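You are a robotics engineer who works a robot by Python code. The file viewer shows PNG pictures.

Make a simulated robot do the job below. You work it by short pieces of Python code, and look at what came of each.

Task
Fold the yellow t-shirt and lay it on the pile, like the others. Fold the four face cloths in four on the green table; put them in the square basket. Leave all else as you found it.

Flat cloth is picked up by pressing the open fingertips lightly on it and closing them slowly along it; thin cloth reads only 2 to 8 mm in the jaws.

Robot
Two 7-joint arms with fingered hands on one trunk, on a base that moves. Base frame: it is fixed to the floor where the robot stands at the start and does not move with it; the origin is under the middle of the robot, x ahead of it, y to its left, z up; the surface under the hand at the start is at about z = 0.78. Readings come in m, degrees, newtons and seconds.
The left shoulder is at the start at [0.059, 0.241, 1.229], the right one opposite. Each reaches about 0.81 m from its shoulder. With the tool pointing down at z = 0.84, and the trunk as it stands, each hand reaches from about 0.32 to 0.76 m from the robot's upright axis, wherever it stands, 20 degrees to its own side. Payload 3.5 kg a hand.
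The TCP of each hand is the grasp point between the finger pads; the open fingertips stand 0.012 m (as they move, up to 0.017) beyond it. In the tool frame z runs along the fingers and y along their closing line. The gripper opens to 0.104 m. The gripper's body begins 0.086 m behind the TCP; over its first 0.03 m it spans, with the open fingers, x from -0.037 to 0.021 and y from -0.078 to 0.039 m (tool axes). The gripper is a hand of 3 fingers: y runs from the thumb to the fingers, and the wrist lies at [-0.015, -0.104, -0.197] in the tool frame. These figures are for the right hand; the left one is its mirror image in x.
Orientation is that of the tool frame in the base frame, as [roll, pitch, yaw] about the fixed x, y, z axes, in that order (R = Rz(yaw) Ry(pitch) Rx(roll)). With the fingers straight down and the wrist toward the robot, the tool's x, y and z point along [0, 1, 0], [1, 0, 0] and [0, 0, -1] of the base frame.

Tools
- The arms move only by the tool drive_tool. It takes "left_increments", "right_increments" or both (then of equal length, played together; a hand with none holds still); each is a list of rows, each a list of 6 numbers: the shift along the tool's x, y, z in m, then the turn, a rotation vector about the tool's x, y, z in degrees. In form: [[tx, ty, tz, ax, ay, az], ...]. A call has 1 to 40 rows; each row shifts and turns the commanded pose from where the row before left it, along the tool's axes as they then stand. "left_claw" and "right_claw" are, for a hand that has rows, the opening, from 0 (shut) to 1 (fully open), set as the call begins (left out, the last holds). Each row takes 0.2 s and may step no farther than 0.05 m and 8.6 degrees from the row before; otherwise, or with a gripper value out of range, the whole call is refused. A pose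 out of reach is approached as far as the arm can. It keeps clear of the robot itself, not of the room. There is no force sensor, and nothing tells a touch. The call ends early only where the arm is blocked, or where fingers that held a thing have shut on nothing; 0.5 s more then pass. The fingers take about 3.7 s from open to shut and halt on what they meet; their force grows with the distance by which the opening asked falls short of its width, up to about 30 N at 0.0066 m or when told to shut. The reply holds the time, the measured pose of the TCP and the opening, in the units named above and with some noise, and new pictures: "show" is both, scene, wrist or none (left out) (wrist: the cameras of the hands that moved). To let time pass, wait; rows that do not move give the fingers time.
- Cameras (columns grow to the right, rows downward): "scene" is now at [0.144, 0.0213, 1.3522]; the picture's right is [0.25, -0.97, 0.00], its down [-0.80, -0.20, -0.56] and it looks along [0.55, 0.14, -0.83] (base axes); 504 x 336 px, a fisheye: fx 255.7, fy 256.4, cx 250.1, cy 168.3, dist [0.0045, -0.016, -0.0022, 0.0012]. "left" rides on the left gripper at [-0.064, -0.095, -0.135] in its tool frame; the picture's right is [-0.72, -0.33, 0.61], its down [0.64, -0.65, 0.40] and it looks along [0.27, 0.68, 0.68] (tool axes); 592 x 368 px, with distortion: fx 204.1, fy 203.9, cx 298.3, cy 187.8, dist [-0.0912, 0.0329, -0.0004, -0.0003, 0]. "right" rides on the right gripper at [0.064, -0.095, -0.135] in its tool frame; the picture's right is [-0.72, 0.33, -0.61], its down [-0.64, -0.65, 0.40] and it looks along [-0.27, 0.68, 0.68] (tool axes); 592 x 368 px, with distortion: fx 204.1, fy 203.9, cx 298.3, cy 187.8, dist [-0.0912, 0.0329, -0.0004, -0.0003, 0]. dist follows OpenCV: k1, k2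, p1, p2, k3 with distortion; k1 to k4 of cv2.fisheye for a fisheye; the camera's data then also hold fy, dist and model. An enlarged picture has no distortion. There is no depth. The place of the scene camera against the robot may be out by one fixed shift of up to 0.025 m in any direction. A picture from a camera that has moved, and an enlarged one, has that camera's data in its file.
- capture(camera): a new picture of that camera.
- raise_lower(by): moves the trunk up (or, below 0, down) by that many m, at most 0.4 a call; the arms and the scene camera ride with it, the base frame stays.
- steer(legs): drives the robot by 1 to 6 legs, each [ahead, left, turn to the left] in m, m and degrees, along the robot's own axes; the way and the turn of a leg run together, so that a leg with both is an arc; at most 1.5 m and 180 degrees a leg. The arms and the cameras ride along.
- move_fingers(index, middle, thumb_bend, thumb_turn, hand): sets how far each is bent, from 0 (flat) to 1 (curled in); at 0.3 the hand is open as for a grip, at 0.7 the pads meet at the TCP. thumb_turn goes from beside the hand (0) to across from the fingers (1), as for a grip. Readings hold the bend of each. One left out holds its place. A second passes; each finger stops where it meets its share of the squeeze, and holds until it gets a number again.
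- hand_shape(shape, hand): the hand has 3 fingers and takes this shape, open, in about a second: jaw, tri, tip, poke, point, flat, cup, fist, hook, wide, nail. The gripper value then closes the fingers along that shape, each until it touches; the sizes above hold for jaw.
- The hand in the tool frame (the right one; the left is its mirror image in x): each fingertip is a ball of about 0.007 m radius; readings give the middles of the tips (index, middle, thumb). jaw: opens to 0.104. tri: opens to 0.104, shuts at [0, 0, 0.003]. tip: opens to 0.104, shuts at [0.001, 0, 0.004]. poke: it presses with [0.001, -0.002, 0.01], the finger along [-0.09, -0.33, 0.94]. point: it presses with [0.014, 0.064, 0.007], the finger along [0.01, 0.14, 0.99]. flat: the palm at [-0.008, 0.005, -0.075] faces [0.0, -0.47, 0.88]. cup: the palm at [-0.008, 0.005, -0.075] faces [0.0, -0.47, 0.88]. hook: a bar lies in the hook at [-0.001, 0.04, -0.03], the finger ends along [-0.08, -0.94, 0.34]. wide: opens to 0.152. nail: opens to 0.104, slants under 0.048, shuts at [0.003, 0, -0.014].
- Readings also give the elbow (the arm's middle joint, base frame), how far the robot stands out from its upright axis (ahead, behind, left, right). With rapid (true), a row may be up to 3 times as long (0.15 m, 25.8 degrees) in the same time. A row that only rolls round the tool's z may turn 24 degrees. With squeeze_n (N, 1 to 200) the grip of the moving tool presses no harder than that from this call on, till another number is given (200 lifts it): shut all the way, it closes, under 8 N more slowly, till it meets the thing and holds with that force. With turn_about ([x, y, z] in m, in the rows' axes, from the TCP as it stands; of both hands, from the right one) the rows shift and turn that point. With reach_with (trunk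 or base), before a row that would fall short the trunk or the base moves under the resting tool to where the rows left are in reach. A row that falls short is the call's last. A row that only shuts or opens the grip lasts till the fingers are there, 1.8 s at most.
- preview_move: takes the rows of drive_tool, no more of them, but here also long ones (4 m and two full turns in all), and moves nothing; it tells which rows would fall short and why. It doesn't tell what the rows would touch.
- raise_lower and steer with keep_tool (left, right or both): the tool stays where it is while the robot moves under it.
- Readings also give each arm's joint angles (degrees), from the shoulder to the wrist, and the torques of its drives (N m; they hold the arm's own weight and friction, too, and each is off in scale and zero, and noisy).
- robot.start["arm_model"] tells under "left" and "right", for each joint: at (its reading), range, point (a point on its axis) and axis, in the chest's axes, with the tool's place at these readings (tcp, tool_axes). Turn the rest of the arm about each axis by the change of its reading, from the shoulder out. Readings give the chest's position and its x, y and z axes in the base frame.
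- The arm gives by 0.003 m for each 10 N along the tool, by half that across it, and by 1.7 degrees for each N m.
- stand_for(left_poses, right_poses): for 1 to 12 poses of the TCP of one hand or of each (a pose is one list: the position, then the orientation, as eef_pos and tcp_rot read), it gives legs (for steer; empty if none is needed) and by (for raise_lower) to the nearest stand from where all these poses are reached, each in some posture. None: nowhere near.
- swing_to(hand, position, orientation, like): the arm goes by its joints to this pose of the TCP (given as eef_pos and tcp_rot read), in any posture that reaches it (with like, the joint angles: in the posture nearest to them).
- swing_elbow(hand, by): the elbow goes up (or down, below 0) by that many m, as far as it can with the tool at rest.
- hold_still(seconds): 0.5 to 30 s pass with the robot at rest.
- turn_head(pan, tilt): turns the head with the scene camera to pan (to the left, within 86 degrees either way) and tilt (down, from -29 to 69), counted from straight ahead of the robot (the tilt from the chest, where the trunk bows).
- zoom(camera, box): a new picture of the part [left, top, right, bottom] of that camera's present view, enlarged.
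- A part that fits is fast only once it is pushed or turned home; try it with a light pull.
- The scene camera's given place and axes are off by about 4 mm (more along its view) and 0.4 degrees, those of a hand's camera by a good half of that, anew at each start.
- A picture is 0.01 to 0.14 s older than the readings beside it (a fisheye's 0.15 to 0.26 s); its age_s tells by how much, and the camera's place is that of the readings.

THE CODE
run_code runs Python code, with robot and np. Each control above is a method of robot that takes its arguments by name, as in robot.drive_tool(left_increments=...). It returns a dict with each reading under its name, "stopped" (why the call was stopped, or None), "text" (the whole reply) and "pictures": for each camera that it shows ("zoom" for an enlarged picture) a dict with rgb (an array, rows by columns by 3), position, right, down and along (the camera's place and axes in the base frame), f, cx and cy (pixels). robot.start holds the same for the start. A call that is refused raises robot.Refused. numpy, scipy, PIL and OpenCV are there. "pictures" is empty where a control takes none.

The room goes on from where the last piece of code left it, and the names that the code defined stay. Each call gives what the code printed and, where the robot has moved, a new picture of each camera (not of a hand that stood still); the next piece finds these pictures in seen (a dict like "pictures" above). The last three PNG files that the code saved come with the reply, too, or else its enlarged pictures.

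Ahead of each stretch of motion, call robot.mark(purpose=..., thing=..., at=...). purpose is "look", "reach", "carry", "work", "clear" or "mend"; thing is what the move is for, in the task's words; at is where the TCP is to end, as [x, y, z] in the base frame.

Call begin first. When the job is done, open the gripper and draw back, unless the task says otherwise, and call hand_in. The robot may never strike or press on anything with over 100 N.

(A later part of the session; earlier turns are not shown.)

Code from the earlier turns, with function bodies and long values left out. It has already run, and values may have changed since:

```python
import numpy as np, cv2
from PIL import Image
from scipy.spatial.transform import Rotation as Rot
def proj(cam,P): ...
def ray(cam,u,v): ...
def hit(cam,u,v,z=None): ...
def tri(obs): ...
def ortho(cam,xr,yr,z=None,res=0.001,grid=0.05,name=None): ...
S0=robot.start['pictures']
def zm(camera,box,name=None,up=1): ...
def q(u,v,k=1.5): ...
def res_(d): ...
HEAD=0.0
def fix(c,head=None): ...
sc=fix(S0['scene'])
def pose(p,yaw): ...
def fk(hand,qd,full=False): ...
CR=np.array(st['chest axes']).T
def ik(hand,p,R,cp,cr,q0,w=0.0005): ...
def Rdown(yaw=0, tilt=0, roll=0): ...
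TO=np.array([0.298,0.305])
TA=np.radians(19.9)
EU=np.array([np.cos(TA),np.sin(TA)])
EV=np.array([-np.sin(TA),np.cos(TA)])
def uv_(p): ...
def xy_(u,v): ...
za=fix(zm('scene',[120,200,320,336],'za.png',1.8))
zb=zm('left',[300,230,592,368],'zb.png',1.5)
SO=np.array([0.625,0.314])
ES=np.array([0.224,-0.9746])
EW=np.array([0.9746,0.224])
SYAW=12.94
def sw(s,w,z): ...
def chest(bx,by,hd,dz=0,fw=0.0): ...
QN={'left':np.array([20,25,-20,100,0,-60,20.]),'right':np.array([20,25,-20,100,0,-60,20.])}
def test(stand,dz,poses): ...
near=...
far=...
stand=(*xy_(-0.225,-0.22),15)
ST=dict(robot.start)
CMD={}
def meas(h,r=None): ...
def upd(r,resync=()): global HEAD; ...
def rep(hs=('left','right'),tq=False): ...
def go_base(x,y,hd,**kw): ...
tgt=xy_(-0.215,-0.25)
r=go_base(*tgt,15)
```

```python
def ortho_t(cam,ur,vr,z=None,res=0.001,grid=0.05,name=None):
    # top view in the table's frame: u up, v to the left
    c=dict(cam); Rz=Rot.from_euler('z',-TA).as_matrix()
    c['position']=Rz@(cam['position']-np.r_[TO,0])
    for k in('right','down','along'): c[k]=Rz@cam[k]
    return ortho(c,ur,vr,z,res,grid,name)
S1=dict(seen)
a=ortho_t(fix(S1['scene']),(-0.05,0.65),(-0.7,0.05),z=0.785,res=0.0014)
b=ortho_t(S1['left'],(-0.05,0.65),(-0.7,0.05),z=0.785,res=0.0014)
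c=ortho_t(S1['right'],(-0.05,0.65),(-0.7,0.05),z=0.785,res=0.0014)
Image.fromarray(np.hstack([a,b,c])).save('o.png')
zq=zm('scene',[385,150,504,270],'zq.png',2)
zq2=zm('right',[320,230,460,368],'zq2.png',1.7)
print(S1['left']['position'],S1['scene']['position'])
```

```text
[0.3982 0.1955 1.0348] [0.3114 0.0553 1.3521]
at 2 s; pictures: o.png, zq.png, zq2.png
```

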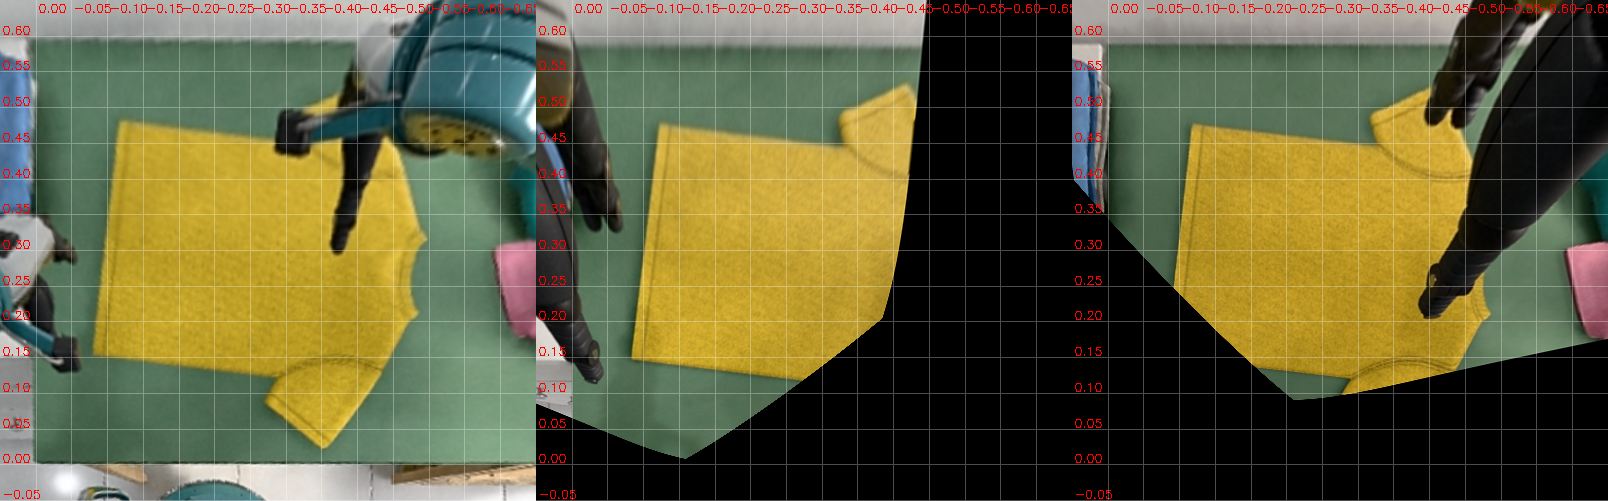

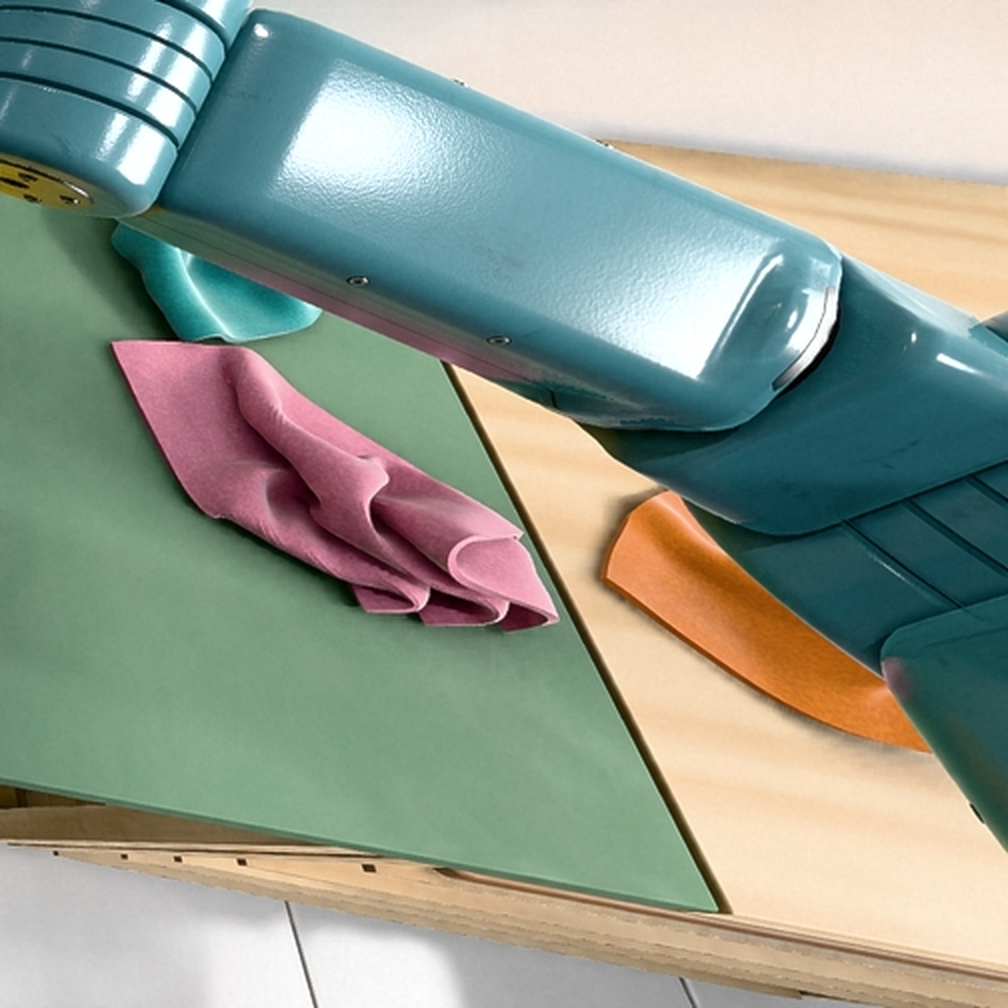

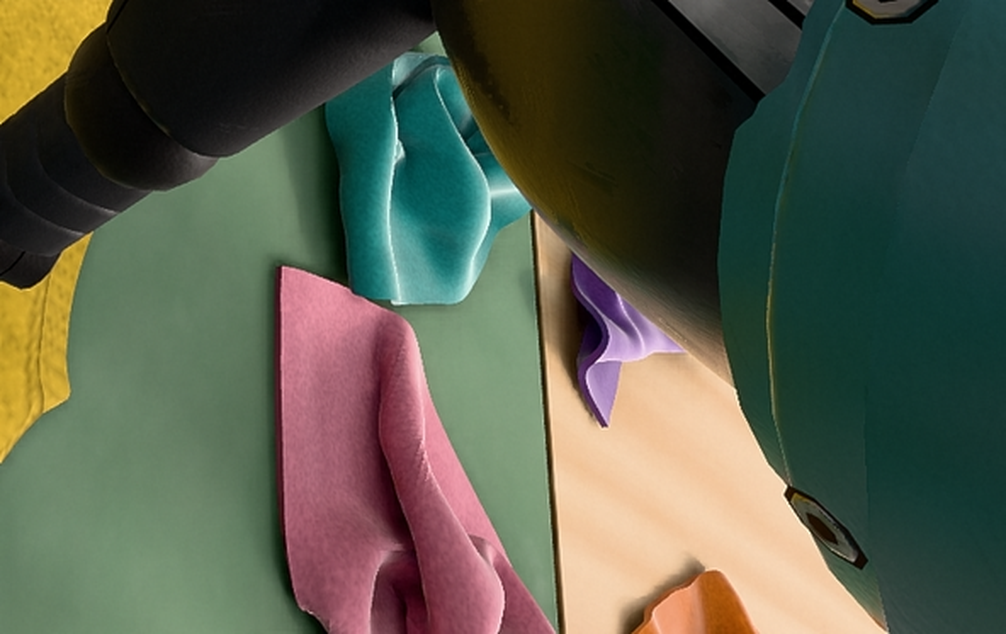

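```python
from scipy.interpolate import PchipInterpolator, CubicSpline
from scipy.spatial.transform import RotationSpline, Slerp
def rows_from(start,poses):
    p0,R0_=start; out=[]
    for p,R in poses:
        out.append(np.r_[R0_.T@(p-p0),Rot.from_matrix(R0_.T@R).as_rotvec(degrees=True)].tolist()); p0,R0_=p,R
    return out
def curve(start,keys,ts):
    ps=np.array([start[0]]+[k[0] for k in keys],float); Rs=Rot.from_matrix([start[1]]+[k[1] for k in keys])
    fp=PchipInterpolator(ts,ps) if len(ts)>2 else (lambda t: ps[0]+np.outer(t,ps[1]-ps[0]))
    fr=Slerp(ts,Rs)
    return lambda t:list(zip(fp(t),fr(np.clip(t,0,1)).as_matrix()))
def plan(K,v=0.035,w=7.0,n=None,ease=True):
    m=len(next(iter(K.values()))); cost=np.zeros(m)
    for h,keys in K.items():
        assert len(keys)==m
        prev=CMD[h]
        for i,k in enumerate(keys):
            cost[i]=max(cost[i],np.linalg.norm(k[0]-prev[0])/v,np.degrees(Rot.from_matrix(prev[1].T@k[1]).magnitude())/w,1e-3); prev=k
    ts=np.r_[0,np.cumsum(cost)]/cost.sum(); ts[-1]=1
    N=n or max(1,int(np.ceil(cost.sum()+(1.5 if ease else 0))))
    while True:
        sp=np.ones(N)
        if ease and N>=4: sp[0]=sp[-1]=0.45; sp[1]=sp[-2]=0.85
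        t=np.cumsum(sp)/sp.sum()
        P={h:curve(CMD[h],K[h],ts)(t) for h in K}
        rows={h:np.array(rows_from(CMD[h],P[h])) for h in K}
        if all(np.linalg.norm(r[:,:3],axis=1).max()<0.049 and np.linalg.norm(r[:,3:],axis=1).max()<8.5 for r in rows.values()): return P
        N+=1
def play(P,claw=None,show='none',tol=0.012,**kw):
    N=len(next(iter(P.values()))); r=None
    nch=int(np.ceil(N/40)); edges=np.linspace(0,N,nch+1).round().astype(int)
    for ci in range(nch):
        a,b=edges[ci],edges[ci+1]
        args={h+'_increments':rows_from(CMD[h],P[h][a:b]) for h in P}
        if claw and ci==0:
            for h,c in claw.items(): args[h+'_claw']=float(c)
        if show!='none' and ci==nch-1: args['show']=show
        r=upd(robot.drive_tool(**args,**kw)); bad=False
        for h in P:
            CMD[h]=P[h][b-1]
            p,R=meas(h)
            if np.linalg.norm(p-CMD[h][0])>tol or np.degrees(Rot.from_matrix(R@CMD[h][1].T).magnitude())>4 or r.get('stopped'):
                print('SHORT',h,(p-CMD[h][0]).round(4),np.degrees(Rot.from_matrix(R@CMD[h][1].T).magnitude()).round(1)); bad=True
        if bad:
            for h in P: CMD[h]=meas(h)
            print(r['text'][:600]); raise RuntimeError('fell short')
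    extra=[l for l in r['text'].split('\n') if l.split(':')[0] not in r and not l.startswith('t:')]
    if extra: print(extra)
    return r
def prev(P):
    N=len(next(iter(P.values()))); idx=np.unique(np.linspace(0,N-1,min(N,40)).round().astype(int))
    r=robot.preview_move(**{h+'_increments':rows_from(CMD[h],[P[h][i] for i in idx]) for h in P}); print(N,'rows:',r['text']); return r
def move(K,claw=None,show='none',v=0.035,w=7.0,n=None,ease=True,**kw):
    return play(plan(K,v,w,n,ease),claw,show,**kw)
Rs_=Rdown(SYAW)
K={'left':[(sw(.025,-.152,.86),Rs_),(sw(.025,-.152,.82),Rs_)],'right':[(sw(.333,-.22,.87),Rs_),(sw(.333,-.22,.82),Rs_)]}
P=plan(K); prev(P)
```

```text
10 rows: right hand would fall short: row 4, 5, 6 (row 4: joint 4 at its end (1 is at the shoulder); short by 0.019 m and 0.0 degrees; another posture of the arm reaches the last pose; with reach_with the robot looks for a place from which the rows are in reach)
left fingertips at the last pose, as now bent (base frame): [[0.54, 0.263, 0.817], [0.537, 0.279, 0.816], [0.425, 0.242, 0.818]]
right fingertips at the last pose, as now bent (base frame): [[0.54, -0.041, 0.817], [0.545, -0.057, 0.816], [0.427, -0.073, 0.818]]
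at 2 s; pictures: scene
```

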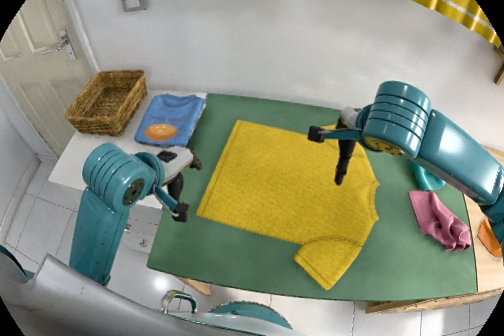

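```python
K={'left':[(sw(.01,-.15,.86),Rs_),(sw(.025,-.152,.82),Rs_)],'right':[(sw(.333,-.14,.865),Rs_),(sw(.333,-.22,.82),Rs_)]}
P=plan(K); r=prev(P)
if 'short' not in r['text']:
    robot.mark(purpose='reach',thing='yellow t-shirt',at=sw(.333,-.22,.797).tolist())
    play(P,claw={'left':0.42,'right':0.42}); rep(tq=True)
```

```text
9 rows: every row is in reach
left fingertips at the last pose, as now bent (base frame): [[0.54, 0.263, 0.817], [0.537, 0.28, 0.816], [0.425, 0.243, 0.818]]
right fingertips at the last pose, as now bent (base frame): [[0.54, -0.041, 0.817], [0.545, -0.057, 0.816], [0.427, -0.073, 0.818]]
left [0.4824 0.2555 0.8203] off [-0.1 -0.1  0.3] rot 0.3 gap 0.0431 q [-8, 13, -20, 131, -6, -79, 22] elb [0.114, 0.291, 0.935]
   tq [3.38, 1.24, 1.0, 6.15, -0.12, 0.57, 0.09] tips [[-0.0062, 0.029, 0.0041], [0.0106, 0.0288, 0.0041], [0.0004, -0.03, 0.0032]] bend [0.53, 0.53, 0.53, 1.0]
right [ 0.4849 -0.0599  0.8201] off [-0.3 -0.1  0.1] rot 0.1 gap 0.0443 q [43, 43, -98, 139, -6, -97, 97] elb [0.481, -0.361, 1.034]
   tq [6.21, 2.36, 2.4, 5.11, -0.63, 0.07, 0.13] tips [[0.0066, 0.0288, 0.0047], [-0.011, 0.0289, 0.0035], [0.001, -0.03, 0.0022]] bend [0.53, 0.54, 0.52, 1.0]
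t 4.3 base [0.1723, -0.0017, 15.1] chest [0.2155, 0.0074, 1.231] [0.9596, 0.2598, -0.1081]
at 4 s; pictures: scene, right, left
```

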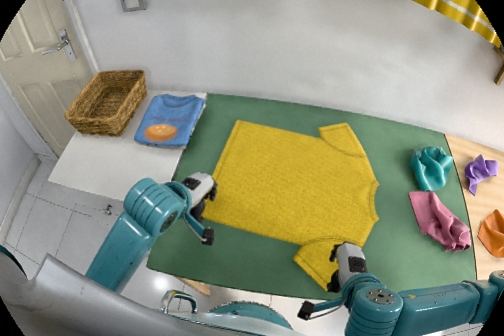

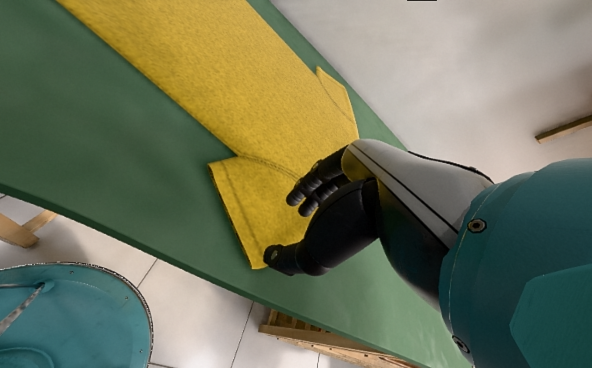

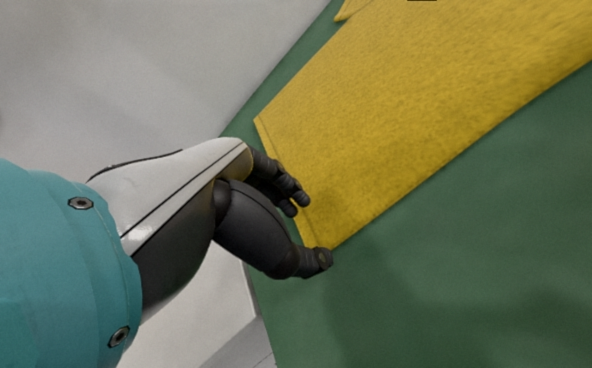

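```python
S2=dict(seen)
def tips(h):
    p,R=meas(h); return np.array(ST[h+'_fingertips'])@R.T+p
def draw(cam,P,name=None,up=1.5,col=(255,0,0),im=None):
    if im is None: im=cv2.resize(cam['rgb'],None,fx=up,fy=up,interpolation=cv2.INTER_CUBIC)
    for u,v in proj(cam,P): cv2.circle(im,(int(round((u+.5)*up-.5)),int(round((v+.5)*up-.5))),4,col,1)
    if name: Image.fromarray(im).save(name)
    return im
ZL=zm('left',[250,170,390,290]); ZR=zm('right',[190,140,340,290])
for h,c in(('left',ZL),('right',ZR)):
    t=tips(h); t2=t.copy(); t2[:,2]=0.783
    im=draw(c,t,col=(0,255,255)); draw(c,t2,'d_%s.png'%h,im=im)
ZLs=zm('scene',[405,135,504,265],'zq.png',2)
```

```text
at 4 s; pictures: d_left.png, d_right.png, zq.png
```

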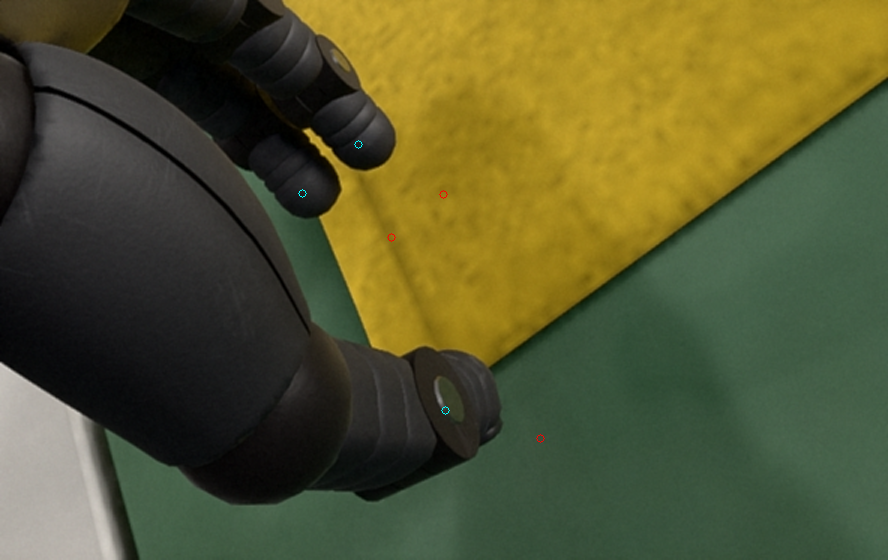

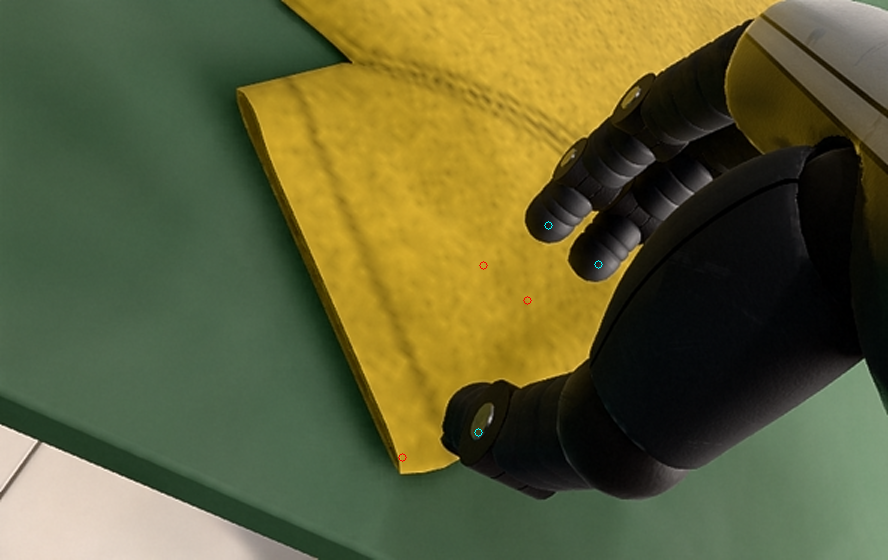

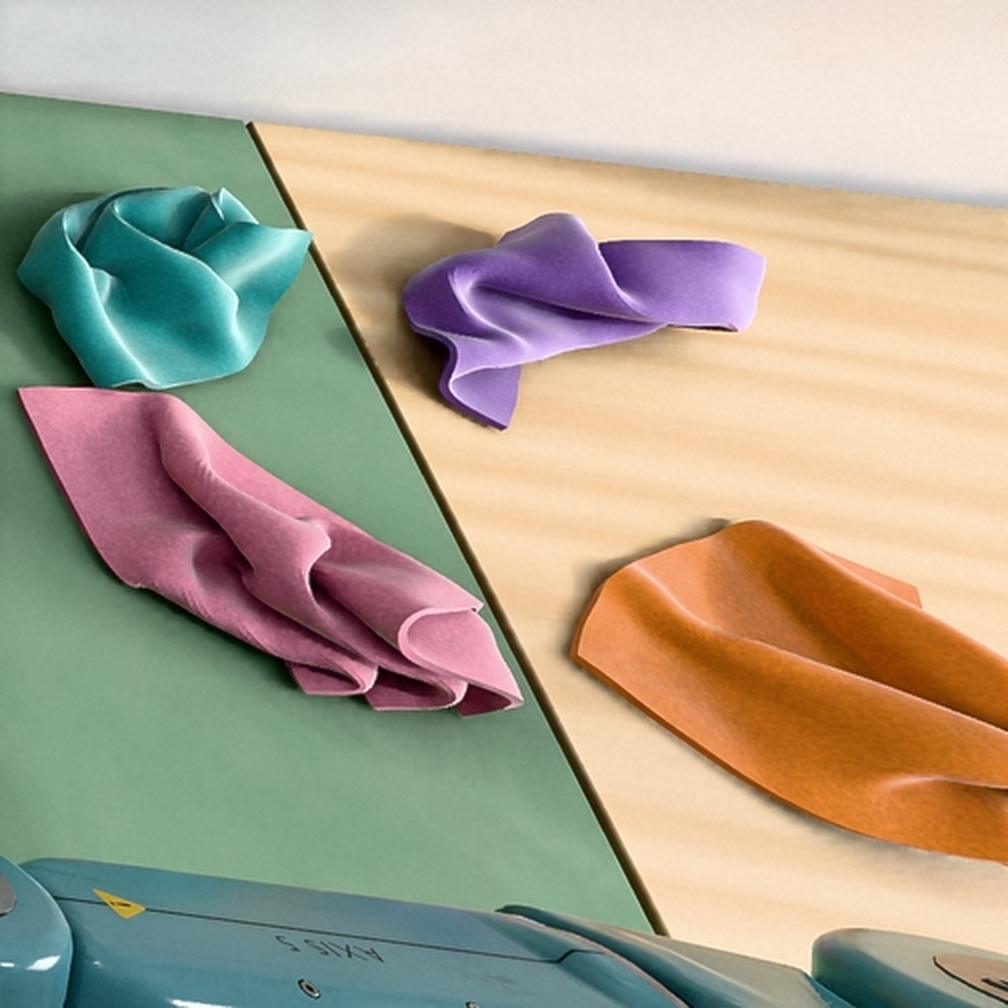

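```python
move({'left':[(sw(.025,-.150,.792),Rs_)],'right':[(sw(.336,-.218,.792),Rs_)]},n=5); rep(tq=True)
```

```text
left [0.4849 0.2567 0.7934] off [0.5 0.7 1.4] rot 0.2 gap 0.0431 q [-9, 13, -20, 126, -7, -73, 23] elb [0.109, 0.29, 0.936]
   tq [2.82, 1.07, 0.82, 4.35, -0.07, 0.29, 0.1] tips [[-0.0062, 0.029, 0.0041], [0.0113, 0.0282, 0.0038], [0.0004, -0.03, 0.0032]] bend [0.54, 0.54, 0.53, 1.0]
right [ 0.488  -0.0618  0.7926] off [0.2 0.5 0.6] rot 0.2 gap 0.0445 q [41, 43, -99, 133, -8, -92, 98] elb [0.475, -0.364, 1.03]
   tq [5.36, 3.34, 2.22, 3.87, -0.57, -0.1, 0.24] tips [[0.0066, 0.0288, 0.0047], [-0.0112, 0.0273, 0.0036], [0.001, -0.03, 0.0022]] bend [0.53, 0.54, 0.51, 1.0]
t 5.6 base [0.1723, -0.0017, 15.1] chest [0.215, 0.0073, 1.2312] [0.9597, 0.2598, -0.1076]
at 6 s; pictures: scene, right, left
```

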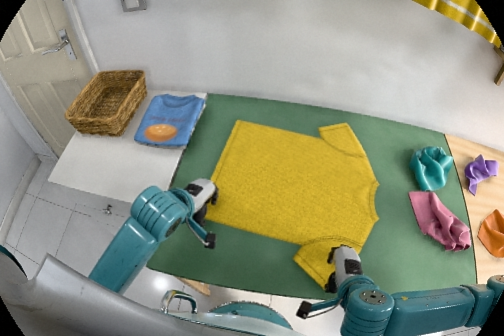

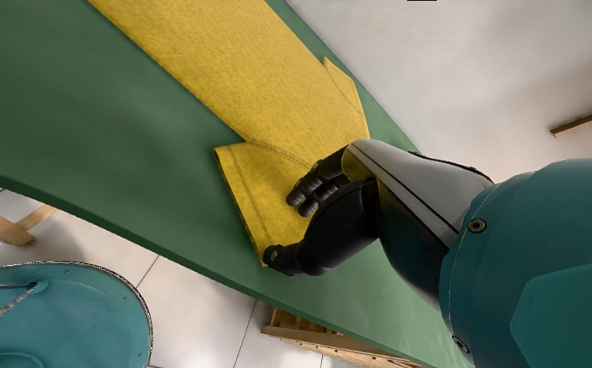

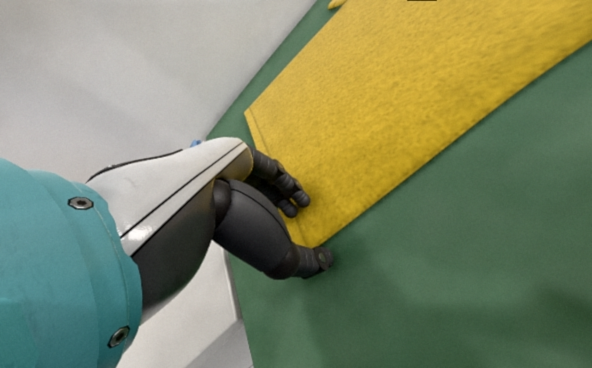

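```python
move({'left':[(sw(.025,-.150,.790),Rdown(SYAW,3.5))],'right':[(sw(.336,-.218,.790),Rdown(SYAW,2))]},n=2); rep(tq=True)
move({'left':[(sw(.025,-.136,.790),Rdown(SYAW,2))],'right':[(sw(.336,-.204,.790),Rdown(SYAW,1))]},n=8,ease=False,claw={'left':0,'right':0}); rep(tq=True)
ZL=zm('left',[250,170,390,290],'d_left.png',1.5); ZR=zm('right',[190,140,340,290],'d_right.png',1.5)
```

```text
left [0.4847 0.2561 0.7934] off [0.3 0.1 3.4] rot 0.4 gap 0.0458 q [-11, 14, -20, 126, -9, -68, 24] elb [0.096, 0.288, 0.939]
   tq [1.61, 1.2, 0.68, 2.96, 0.0, 0.07, -0.02] tips [[-0.0062, 0.029, 0.0041], [0.0114, 0.0289, 0.0039], [0.0004, -0.03, 0.0032]] bend [0.53, 0.53, 0.52, 1.0]
right [ 0.4876 -0.0613  0.7929] off [-0.2  1.   2.9] rot 0.1 gap 0.0448 q [40, 43, -100, 133, -11, -93, 98] elb [0.472, -0.363, 1.027]
   tq [5.08, 3.71, 1.16, 2.49, -0.24, -0.01, 0.14] tips [[0.0066, 0.0288, 0.0047], [-0.0107, 0.0303, 0.0042], [-0.0006, -0.03, 0.0022]] bend [0.53, 0.53, 0.51, 1.0]
t 7.4 base [0.1723, -0.0017, 15.1] chest [0.2147, 0.0072, 1.2312] [0.9597, 0.2598, -0.1073]
left [0.5    0.2596 0.7937] off [1.9 0.4 3.7] rot 0.6 gap 0.0 q [-8, 13, -20, 124, -7, -70, 23] elb [0.114, 0.29, 0.935]
   tq [0.41, 1.26, 0.41, 2.91, 0.09, -0.75, 0.0] tips [[-0.0064, 0.0001, 0.0033], [0.0106, 0.0033, 0.0051], [0.0001, -0.0155, 0.0031]] bend [0.71, 0.71, 0.64, 1.0]
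right [ 0.5018 -0.0585  0.7916] off [0.4 0.7 1.6] rot 0.3 gap 0.0068 q [42, 43, -98, 132, -7, -90, 97] elb [0.478, -0.363, 1.032]
   tq [5.08, 3.35, 1.81, 3.71, -0.56, 0.08, 0.22] tips [[0.0055, -0.0048, 0.0006], [-0.0102, -0.0045, -0.0004], [-0.0002, -0.0171, 0.0013]] bend [0.73, 0.74, 0.59, 1.0]
t 9.6 base [0.1807, -0.0021, 15.5] chest [0.2156, 0.0072, 1.231] [0.9596, 0.2597, -0.1081]
at 10 s; pictures: scene, right, left, d_left.png, d_right.png
```

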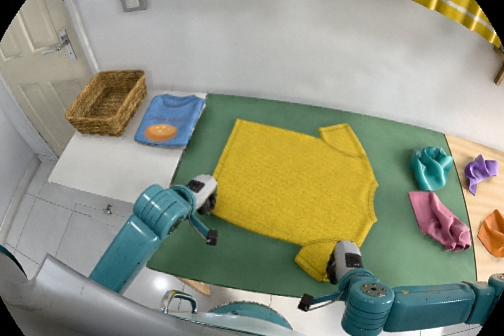

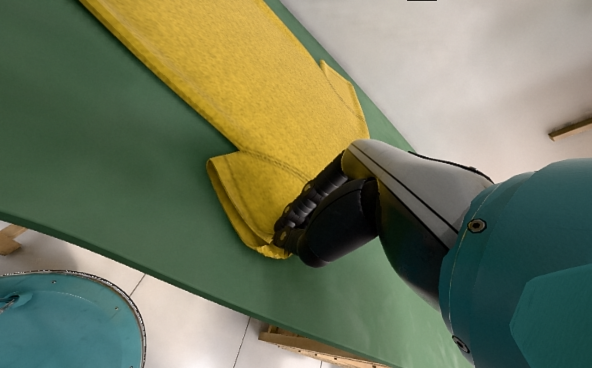

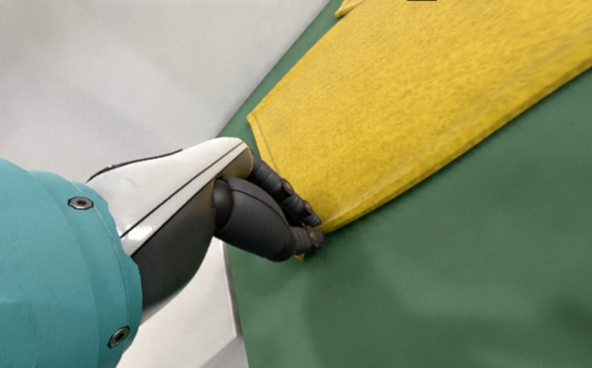

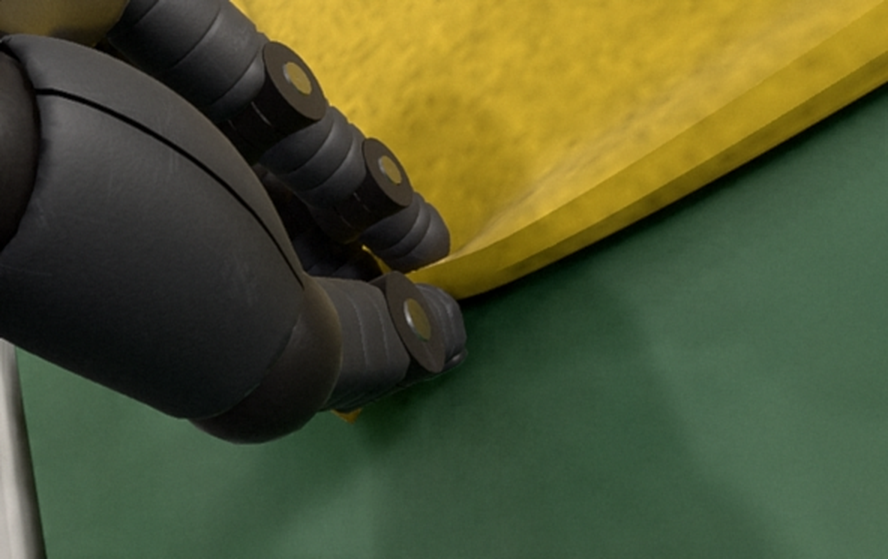

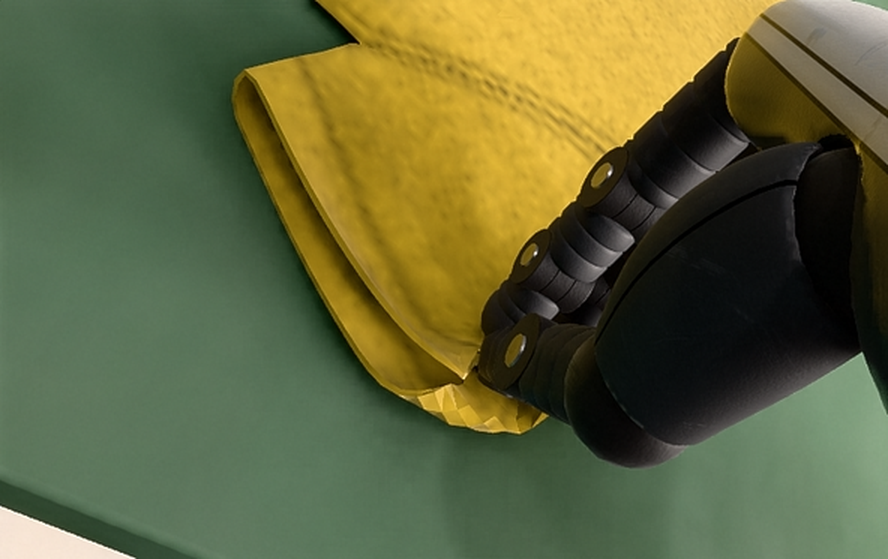

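```python
def tcp_for(pinch,R,off=(0,-0.006,0.003)): return np.array(pinch)-R@np.array(off)
def K_(s,w,z,tilt,yaw=SYAW):
    R=Rdown(yaw,tilt); return (tcp_for(sw(s,w,z),R),R)
K={'left':[K_(.025,-.128,.820,-6),K_(.025,-.088,.842,-16)],'right':[K_(.336,-.172,.850,-6),K_(.336,-.088,.892,-16)]}
P=plan(K,v=0.02); r=prev(P)
if 'short' not in r['text']:
    robot.mark(purpose='work',thing='yellow t-shirt',at=sw(.336,.03,.805).tolist())
    play(P); rep(tq=True)
```

```text
10 rows: every row is in reach
left fingertips at the last pose, as now bent (base frame): [[0.552, 0.265, 0.839], [0.546, 0.281, 0.842], [0.54, 0.268, 0.843]]
right fingertips at the last pose, as now bent (base frame): [[0.613, -0.028, 0.894], [0.618, -0.043, 0.893], [0.608, -0.035, 0.896]]
left [0.5517 0.2715 0.8432] off [ 0.4  0.1 -0. ] rot 0.4 gap 0.0 q [20, 13, -22, 112, 10, -100, 23] elb [0.251, 0.326, 0.948]
   tq [8.6, 0.63, 2.06, 5.53, -0.2, 0.47, 0.08] tips [[-0.007, 0.0018, 0.0046], [0.0101, -0.0021, 0.002], [-0.0013, -0.0108, 0.0033]] bend [0.7, 0.73, 0.69, 1.0]
right [ 0.6208 -0.0314  0.8938] off [-0.1  0.3  0.6] rot 0.5 gap 0.0 q [64, 41, -76, 119, 44, -89, 75] elb [0.547, -0.336, 1.103]
   tq [10.2, 1.86, 4.37, 3.42, -0.46, 0.23, 0.21] tips [[0.0046, -0.0063, 0.0013], [-0.0117, -0.0039, 0.0022], [-0.0011, -0.012, 0.0016]] bend [0.73, 0.73, 0.63, 1.0]
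t 15.9 base [0.1806, -0.0021, 15.5] chest [0.2154, 0.0074, 1.2312] [0.9596, 0.2598, -0.1079]
at 16 s; pictures: scene, right, left
```

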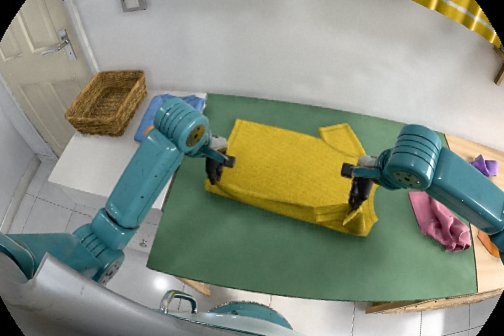

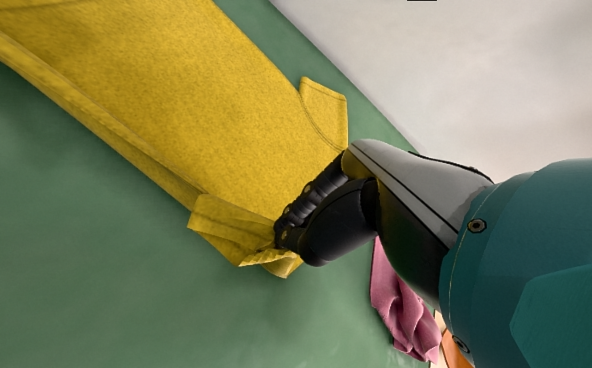

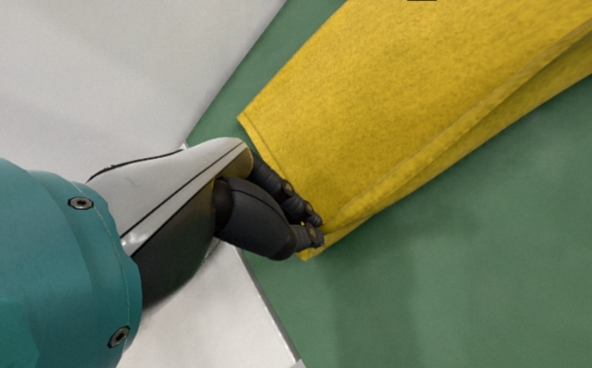

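```python
K={'left':[K_(.025,-.050,.828,-24),K_(.025,-.026,.803,-30)],'right':[K_(.336,-.012,.858,-24),K_(.336,.036,.806,-30)]}
P=plan(K,v=0.02); r=prev(P)
if 'short' not in r['text']:
    play(P); rep(tq=True)
def ortho_s(cam,sr,wr,z=None,res=0.001,grid=0.05,name=None):
    # top view in the shirt's frame: w up, -s to the left
    c=dict(cam); Rz=Rot.from_euler('z',-SYAW,degrees=True).as_matrix()
    c['position']=Rz@(cam['position']-np.r_[SO,0])
    for k in('right','down','along'): c[k]=Rz@cam[k]
    return ortho(c,wr,(-sr[1],-sr[0]),z,res,grid,name)
def box_for(cam,Pts,pad=4):
    uv=proj(cam,Pts); H,Wd=cam['rgb'].shape[:2]
    return [int(max(0,uv[:,0].min()-pad)),int(max(0,uv[:,1].min()-pad)),int(min(Wd,uv[:,0].max()+pad)),int(min(H,uv[:,1].max()+pad))]
def cap(c):
    x=robot.capture(camera=c)['pictures'][c]
    return fix(x) if c=='scene' else x
def shirt_view(name='o.png',z=0.79):
    c=cap('scene'); zc=fix(zm('scene',box_for(c,[sw(s,w,z) for s in(-.04,.48) for w in(-.2,.28)])))
    ortho_s(zc,(-.06,.5),(-.22,.3),z=z,res=0.0006,name=name); return zc
zc=shirt_view()
```

```text
10 rows: every row is in reach
left fingertips at the last pose, as now bent (base frame): [[0.612, 0.278, 0.798], [0.607, 0.294, 0.801], [0.601, 0.282, 0.805]]
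right fingertips at the last pose, as now bent (base frame): [[0.735, 0.0, 0.808], [0.74, -0.016, 0.805], [0.731, -0.007, 0.811]]
left [0.6116 0.2854 0.8022] off [-0.2  0.1 -0.4] rot 0.0 gap 0.0 q [41, 13, -31, 76, 24, -94, 24] elb [0.341, 0.344, 0.997]
   tq [12.41, 0.38, 2.99, 5.33, -0.11, 0.14, 0.1] tips [[-0.007, 0.0018, 0.0046], [0.0101, -0.0021, 0.002], [-0.0013, -0.0108, 0.0033]] bend [0.71, 0.73, 0.69, 1.0]
right [ 0.7411 -0.0037  0.8058] off [-0.8  0.2  0.2] rot 0.3 gap 0.0 q [67, 18, -76, 58, 59, -74, 41] elb [0.568, -0.218, 1.093]
   tq [14.33, 0.84, 3.68, 2.95, -0.24, 0.23, 0.2] tips [[0.0046, -0.0063, 0.0013], [-0.011, -0.0033, 0.0028], [-0.002, -0.0126, 0.0013]] bend [0.73, 0.72, 0.63, 1.0]
t 21.4 base [0.1806, -0.0022, 15.5] chest [0.2155, 0.0073, 1.231] [0.9596, 0.2598, -0.1082]
at 21 s; pictures: scene, right, left, o.png
```

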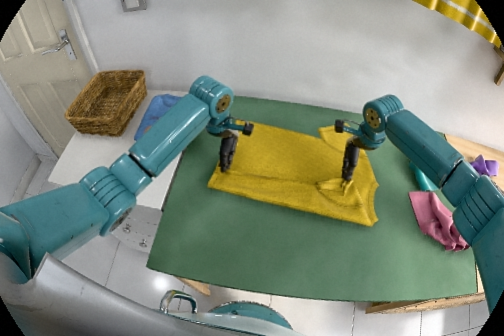

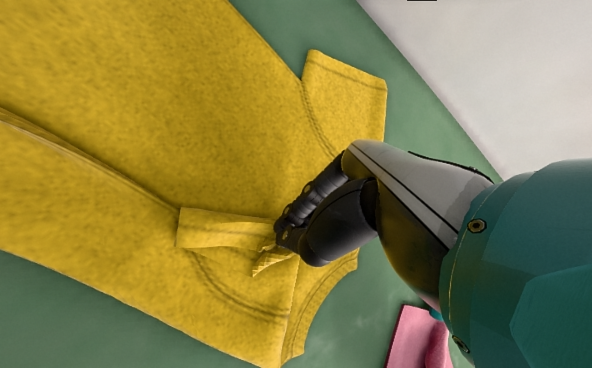

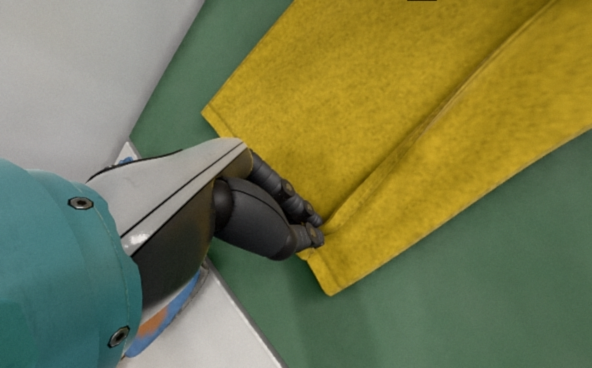

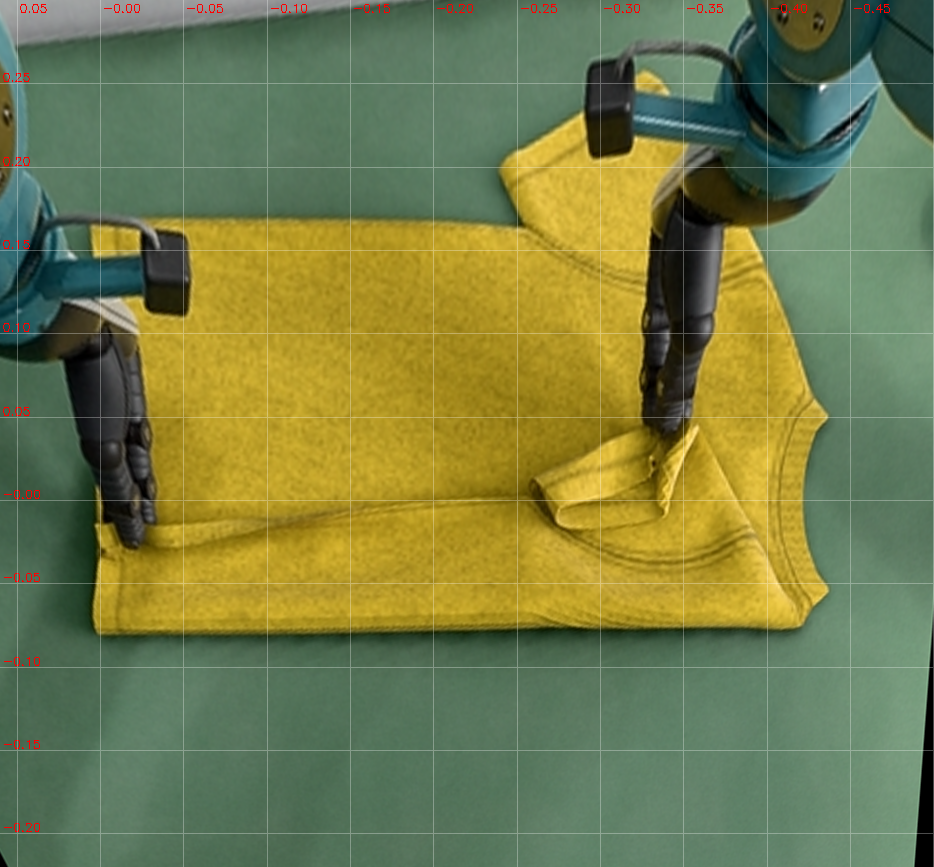

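```python
robot.mark(purpose='clear',thing='yellow t-shirt',at=sw(.336,.11,.93).tolist())
move({'left':[K_(.025,-.008,.813,-28)],'right':[K_(.336,.056,.816,-28)]},n=5,ease=False,claw={'left':0.42,'right':0.42})
K={'left':[K_(.025,.03,.85,-18),K_(.025,.09,.93,0)],'right':[K_(.336,.075,.855,-18),K_(.336,.12,.93,0)]}
P=plan(K); r=prev(P)
if 'short' not in r['text']:
    play(P); rep()
    robot.mark(purpose='reach',thing='yellow t-shirt',at=sw(.33,.24,.792).tolist())
    r=upd(robot.raise_lower(by=-0.1),('left','right')); rep(); print(r['stands out'])
zc=shirt_view()
```

```text
6 rows: every row is in reach
left fingertips at the last pose, as now bent (base frame): [[0.753, 0.312, 0.929], [0.75, 0.328, 0.929], [0.695, 0.304, 0.93]]
right fingertips at the last pose, as now bent (base frame): [[0.849, 0.027, 0.929], [0.853, 0.01, 0.929], [0.793, 0.008, 0.93]]
left [0.7238 0.3105 0.9328] off [-0.4 -0.6 -0.2] rot 0.3 gap 0.0452 q [48, 14, -29, 87, 16, -84, 25] elb [0.366, 0.358, 1.025]
right [0.8225 0.0151 0.9335] off [-0.6  0.3  0.5] rot 0.3 gap 0.0409 q [75, 28, -75, 81, 41, -69, 57] elb [0.582, -0.264, 1.134]
t 25.2 base [0.1806, -0.0021, 15.5] chest [0.2157, 0.0075, 1.2301] [0.9595, 0.2598, -0.1088]
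left [0.723  0.3102 0.8334] off [0. 0. 0.] rot 0.0 gap 0.0452 q [46, 10, -22, 96, 10, -90, 21] elb [0.376, 0.345, 0.897]
right [0.8234 0.0149 0.8345] off [0. 0. 0.] rot 0.0 gap 0.0409 q [60, 22, -45, 90, 23, -84, 43] elb [0.572, -0.243, 0.951]
t 27.1 base [0.1806, -0.0022, 15.5] chest [0.2457, 0.0156, 1.1306] [0.9466, 0.2563, -0.1956]
[0.69, 0.24, 0.35, 0.41]
at 27 s; pictures: scene, right, left, o.png
```

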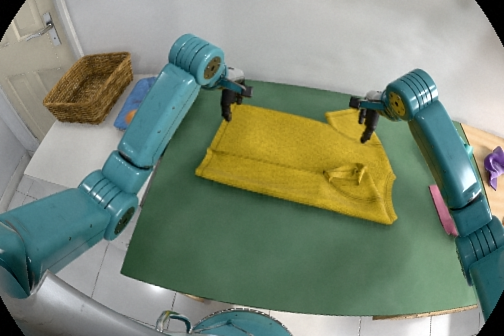

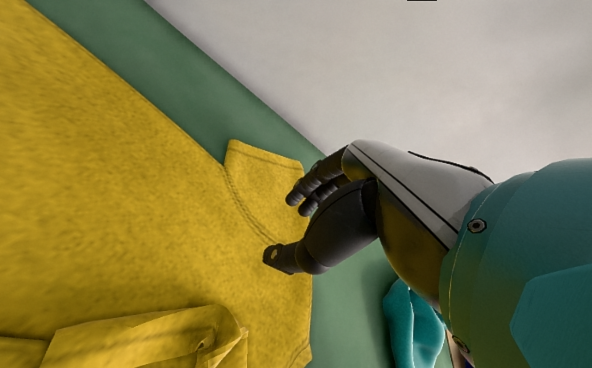

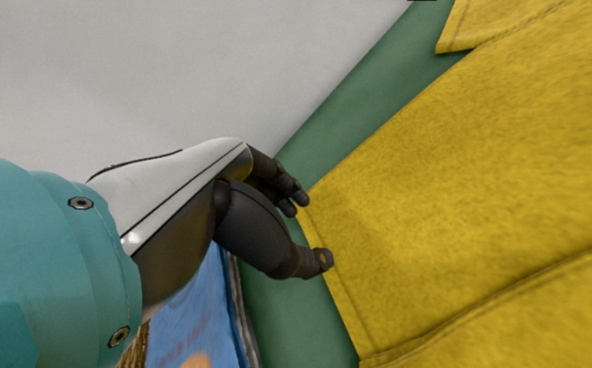

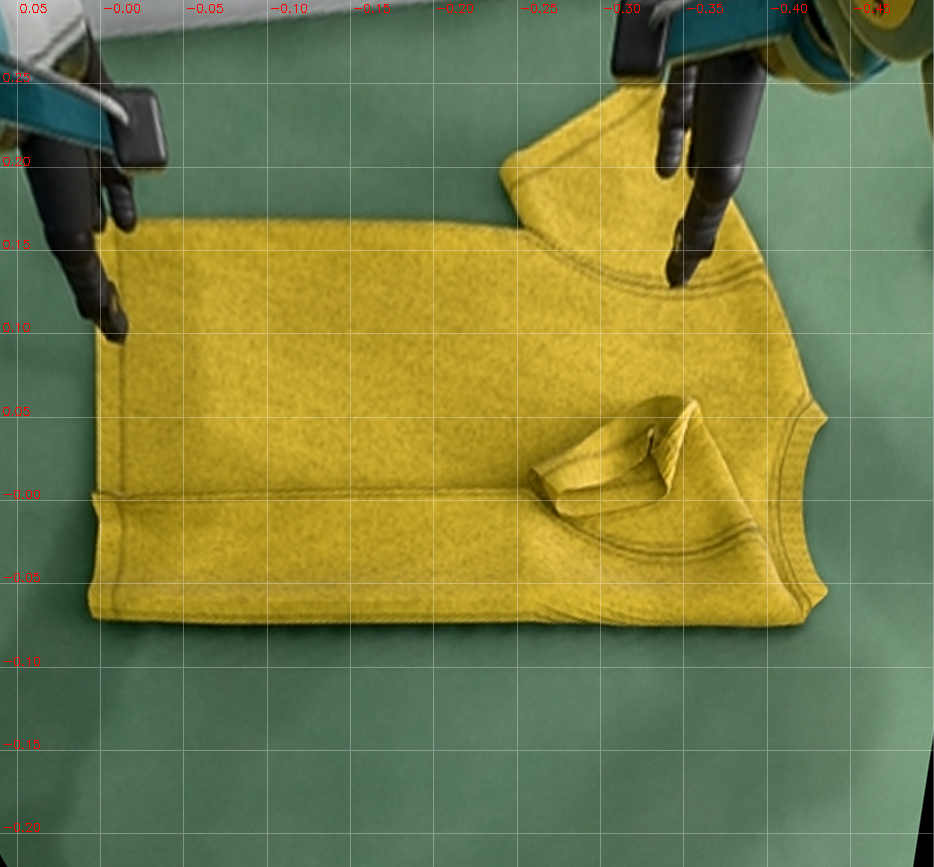

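```python
a=ortho_s(seen['left'],(-.06,.42),(-.05,.32),z=0.786,res=0.0007)
b=ortho_s(seen['right'],(-.06,.42),(-.05,.32),z=0.786,res=0.0007)
Image.fromarray(np.hstack([a,b])).save('o.png')
K={'left':[(sw(.025,.13,.825),Rdown(SYAW,-1)),(sw(.025,.152,.792),Rdown(SYAW,-1))],'right':[(sw(.331,.21,.825),Rdown(SYAW,0)),(sw(.331,.245,.792),Rdown(SYAW,0))]}
prev(plan(K))
```

```text
6 rows: every row is in reach
left fingertips at the last pose, as now bent (base frame): [[0.809, 0.325, 0.787], [0.805, 0.342, 0.787], [0.75, 0.318, 0.789]]
right fingertips at the last pose, as now bent (base frame): [[0.964, 0.058, 0.787], [0.968, 0.041, 0.787], [0.908, 0.039, 0.788]]
at 27 s; pictures: scene, o.png
```

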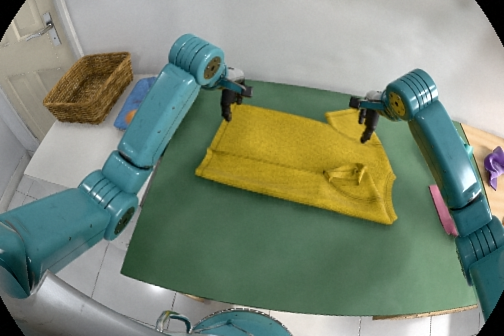

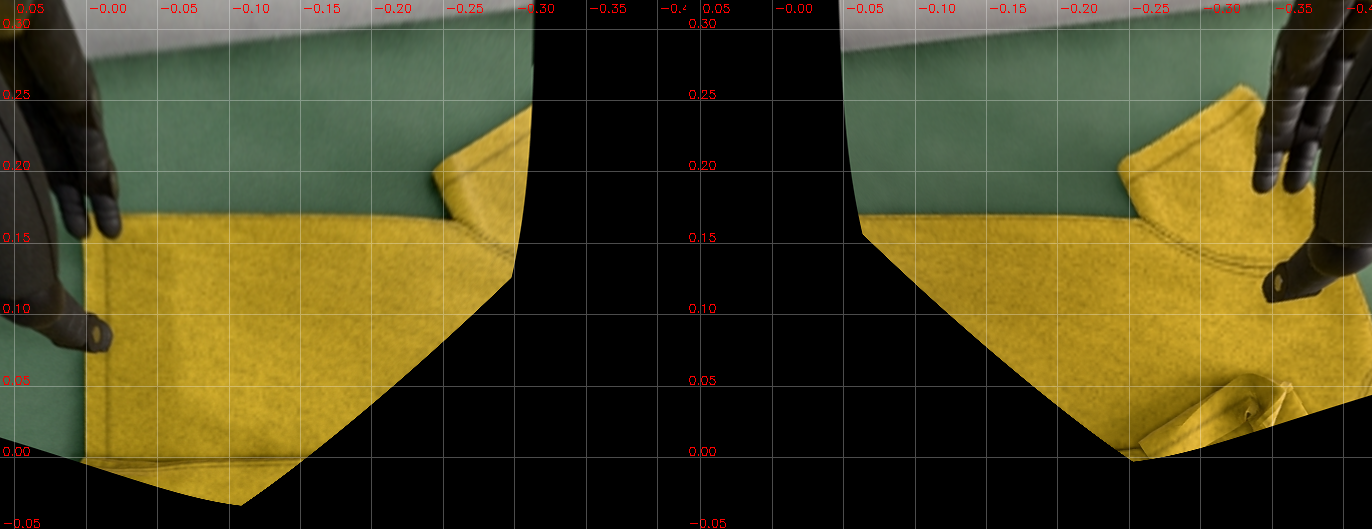

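```python
K={'left':[(sw(.025,.14,.82),Rdown(SYAW,-1)),(sw(.025,.152,.800),Rdown(SYAW,-1)),(sw(.025,.152,.790),Rdown(SYAW,-1))],
   'right':[(sw(.331,.215,.82),Rdown(SYAW,-1)),(sw(.329,.240,.800),Rdown(SYAW,-1)),(sw(.329,.240,.790),Rdown(SYAW,-1))]}
move(K,v=0.025); rep(tq=True)
move({'left':[(sw(.025,.141,.790),Rdown(SYAW,-1))],'right':[(sw(.329,.229,.790),Rdown(SYAW,-1))]},n=8,ease=False,claw={'left':0,'right':0}); rep(tq=True)
ZL=zm('left',[250,170,390,290],'d_left.png',1.5); ZR=zm('right',[190,140,340,290],'d_right.png',1.5)
```

```text
left [0.7798 0.3242 0.7921] off [1.1 0.5 2.1] rot 0.2 gap 0.0456 q [56, 13, -33, 73, 17, -74, 25] elb [0.408, 0.361, 0.933]
   tq [12.62, 0.18, 2.27, 3.74, 0.03, 0.29, 0.08] tips [[-0.0058, 0.0289, 0.003], [0.0111, 0.0288, 0.0031], [-0.0009, -0.0306, 0.0033]] bend [0.53, 0.53, 0.52, 1.0]
right [0.9325 0.0467 0.7926] off [-0.1 -0.4  2.6] rot 0.5 gap 0.0412 q [76, 4, -46, 34, 26, -56, 27] elb [0.599, -0.136, 1.016]
   tq [13.9, -0.2, 1.11, 3.66, -0.22, 0.18, 0.2] tips [[0.0059, 0.0295, 0.0043], [-0.0106, 0.0298, 0.0044], [-0.0004, -0.0289, 0.0032]] bend [0.53, 0.53, 0.54, 1.0]
t 28.9 base [0.1806, -0.0021, 15.5] chest [0.2448, 0.0154, 1.1312] [0.9469, 0.2563, -0.1942]
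left [0.7695 0.3212 0.793 ] off [ 1.5 -0.   3. ] rot 0.3 gap 0.0008 q [54, 14, -33, 77, 17, -76, 26] elb [0.4, 0.365, 0.927]
   tq [10.83, 0.93, 2.18, 3.3, 0.02, 0.24, 0.08] tips [[-0.0057, 0.0033, 0.0047], [0.0104, -0.0007, 0.0048], [0.0019, -0.0194, 0.0041]] bend [0.68, 0.71, 0.64, 1.0]
right [0.9205 0.0451 0.792 ] off [-1.4  0.4  2. ] rot 0.3 gap 0.0032 q [73, 6, -46, 43, 25, -60, 30] elb [0.596, -0.153, 1.0]
   tq [14.42, 0.89, 1.81, 4.22, -0.46, 0.68, 0.2] tips [[0.0053, -0.0006, 0.002], [-0.011, -0.002, 0.002], [-0.0002, -0.0149, 0.0018]] bend [0.72, 0.72, 0.63, 1.0]
t 31.1 base [0.1806, -0.0021, 15.5] chest [0.2448, 0.0153, 1.131] [0.9469, 0.2563, -0.1944]
at 32 s; pictures: scene, right, left, d_left.png, d_right.png
```

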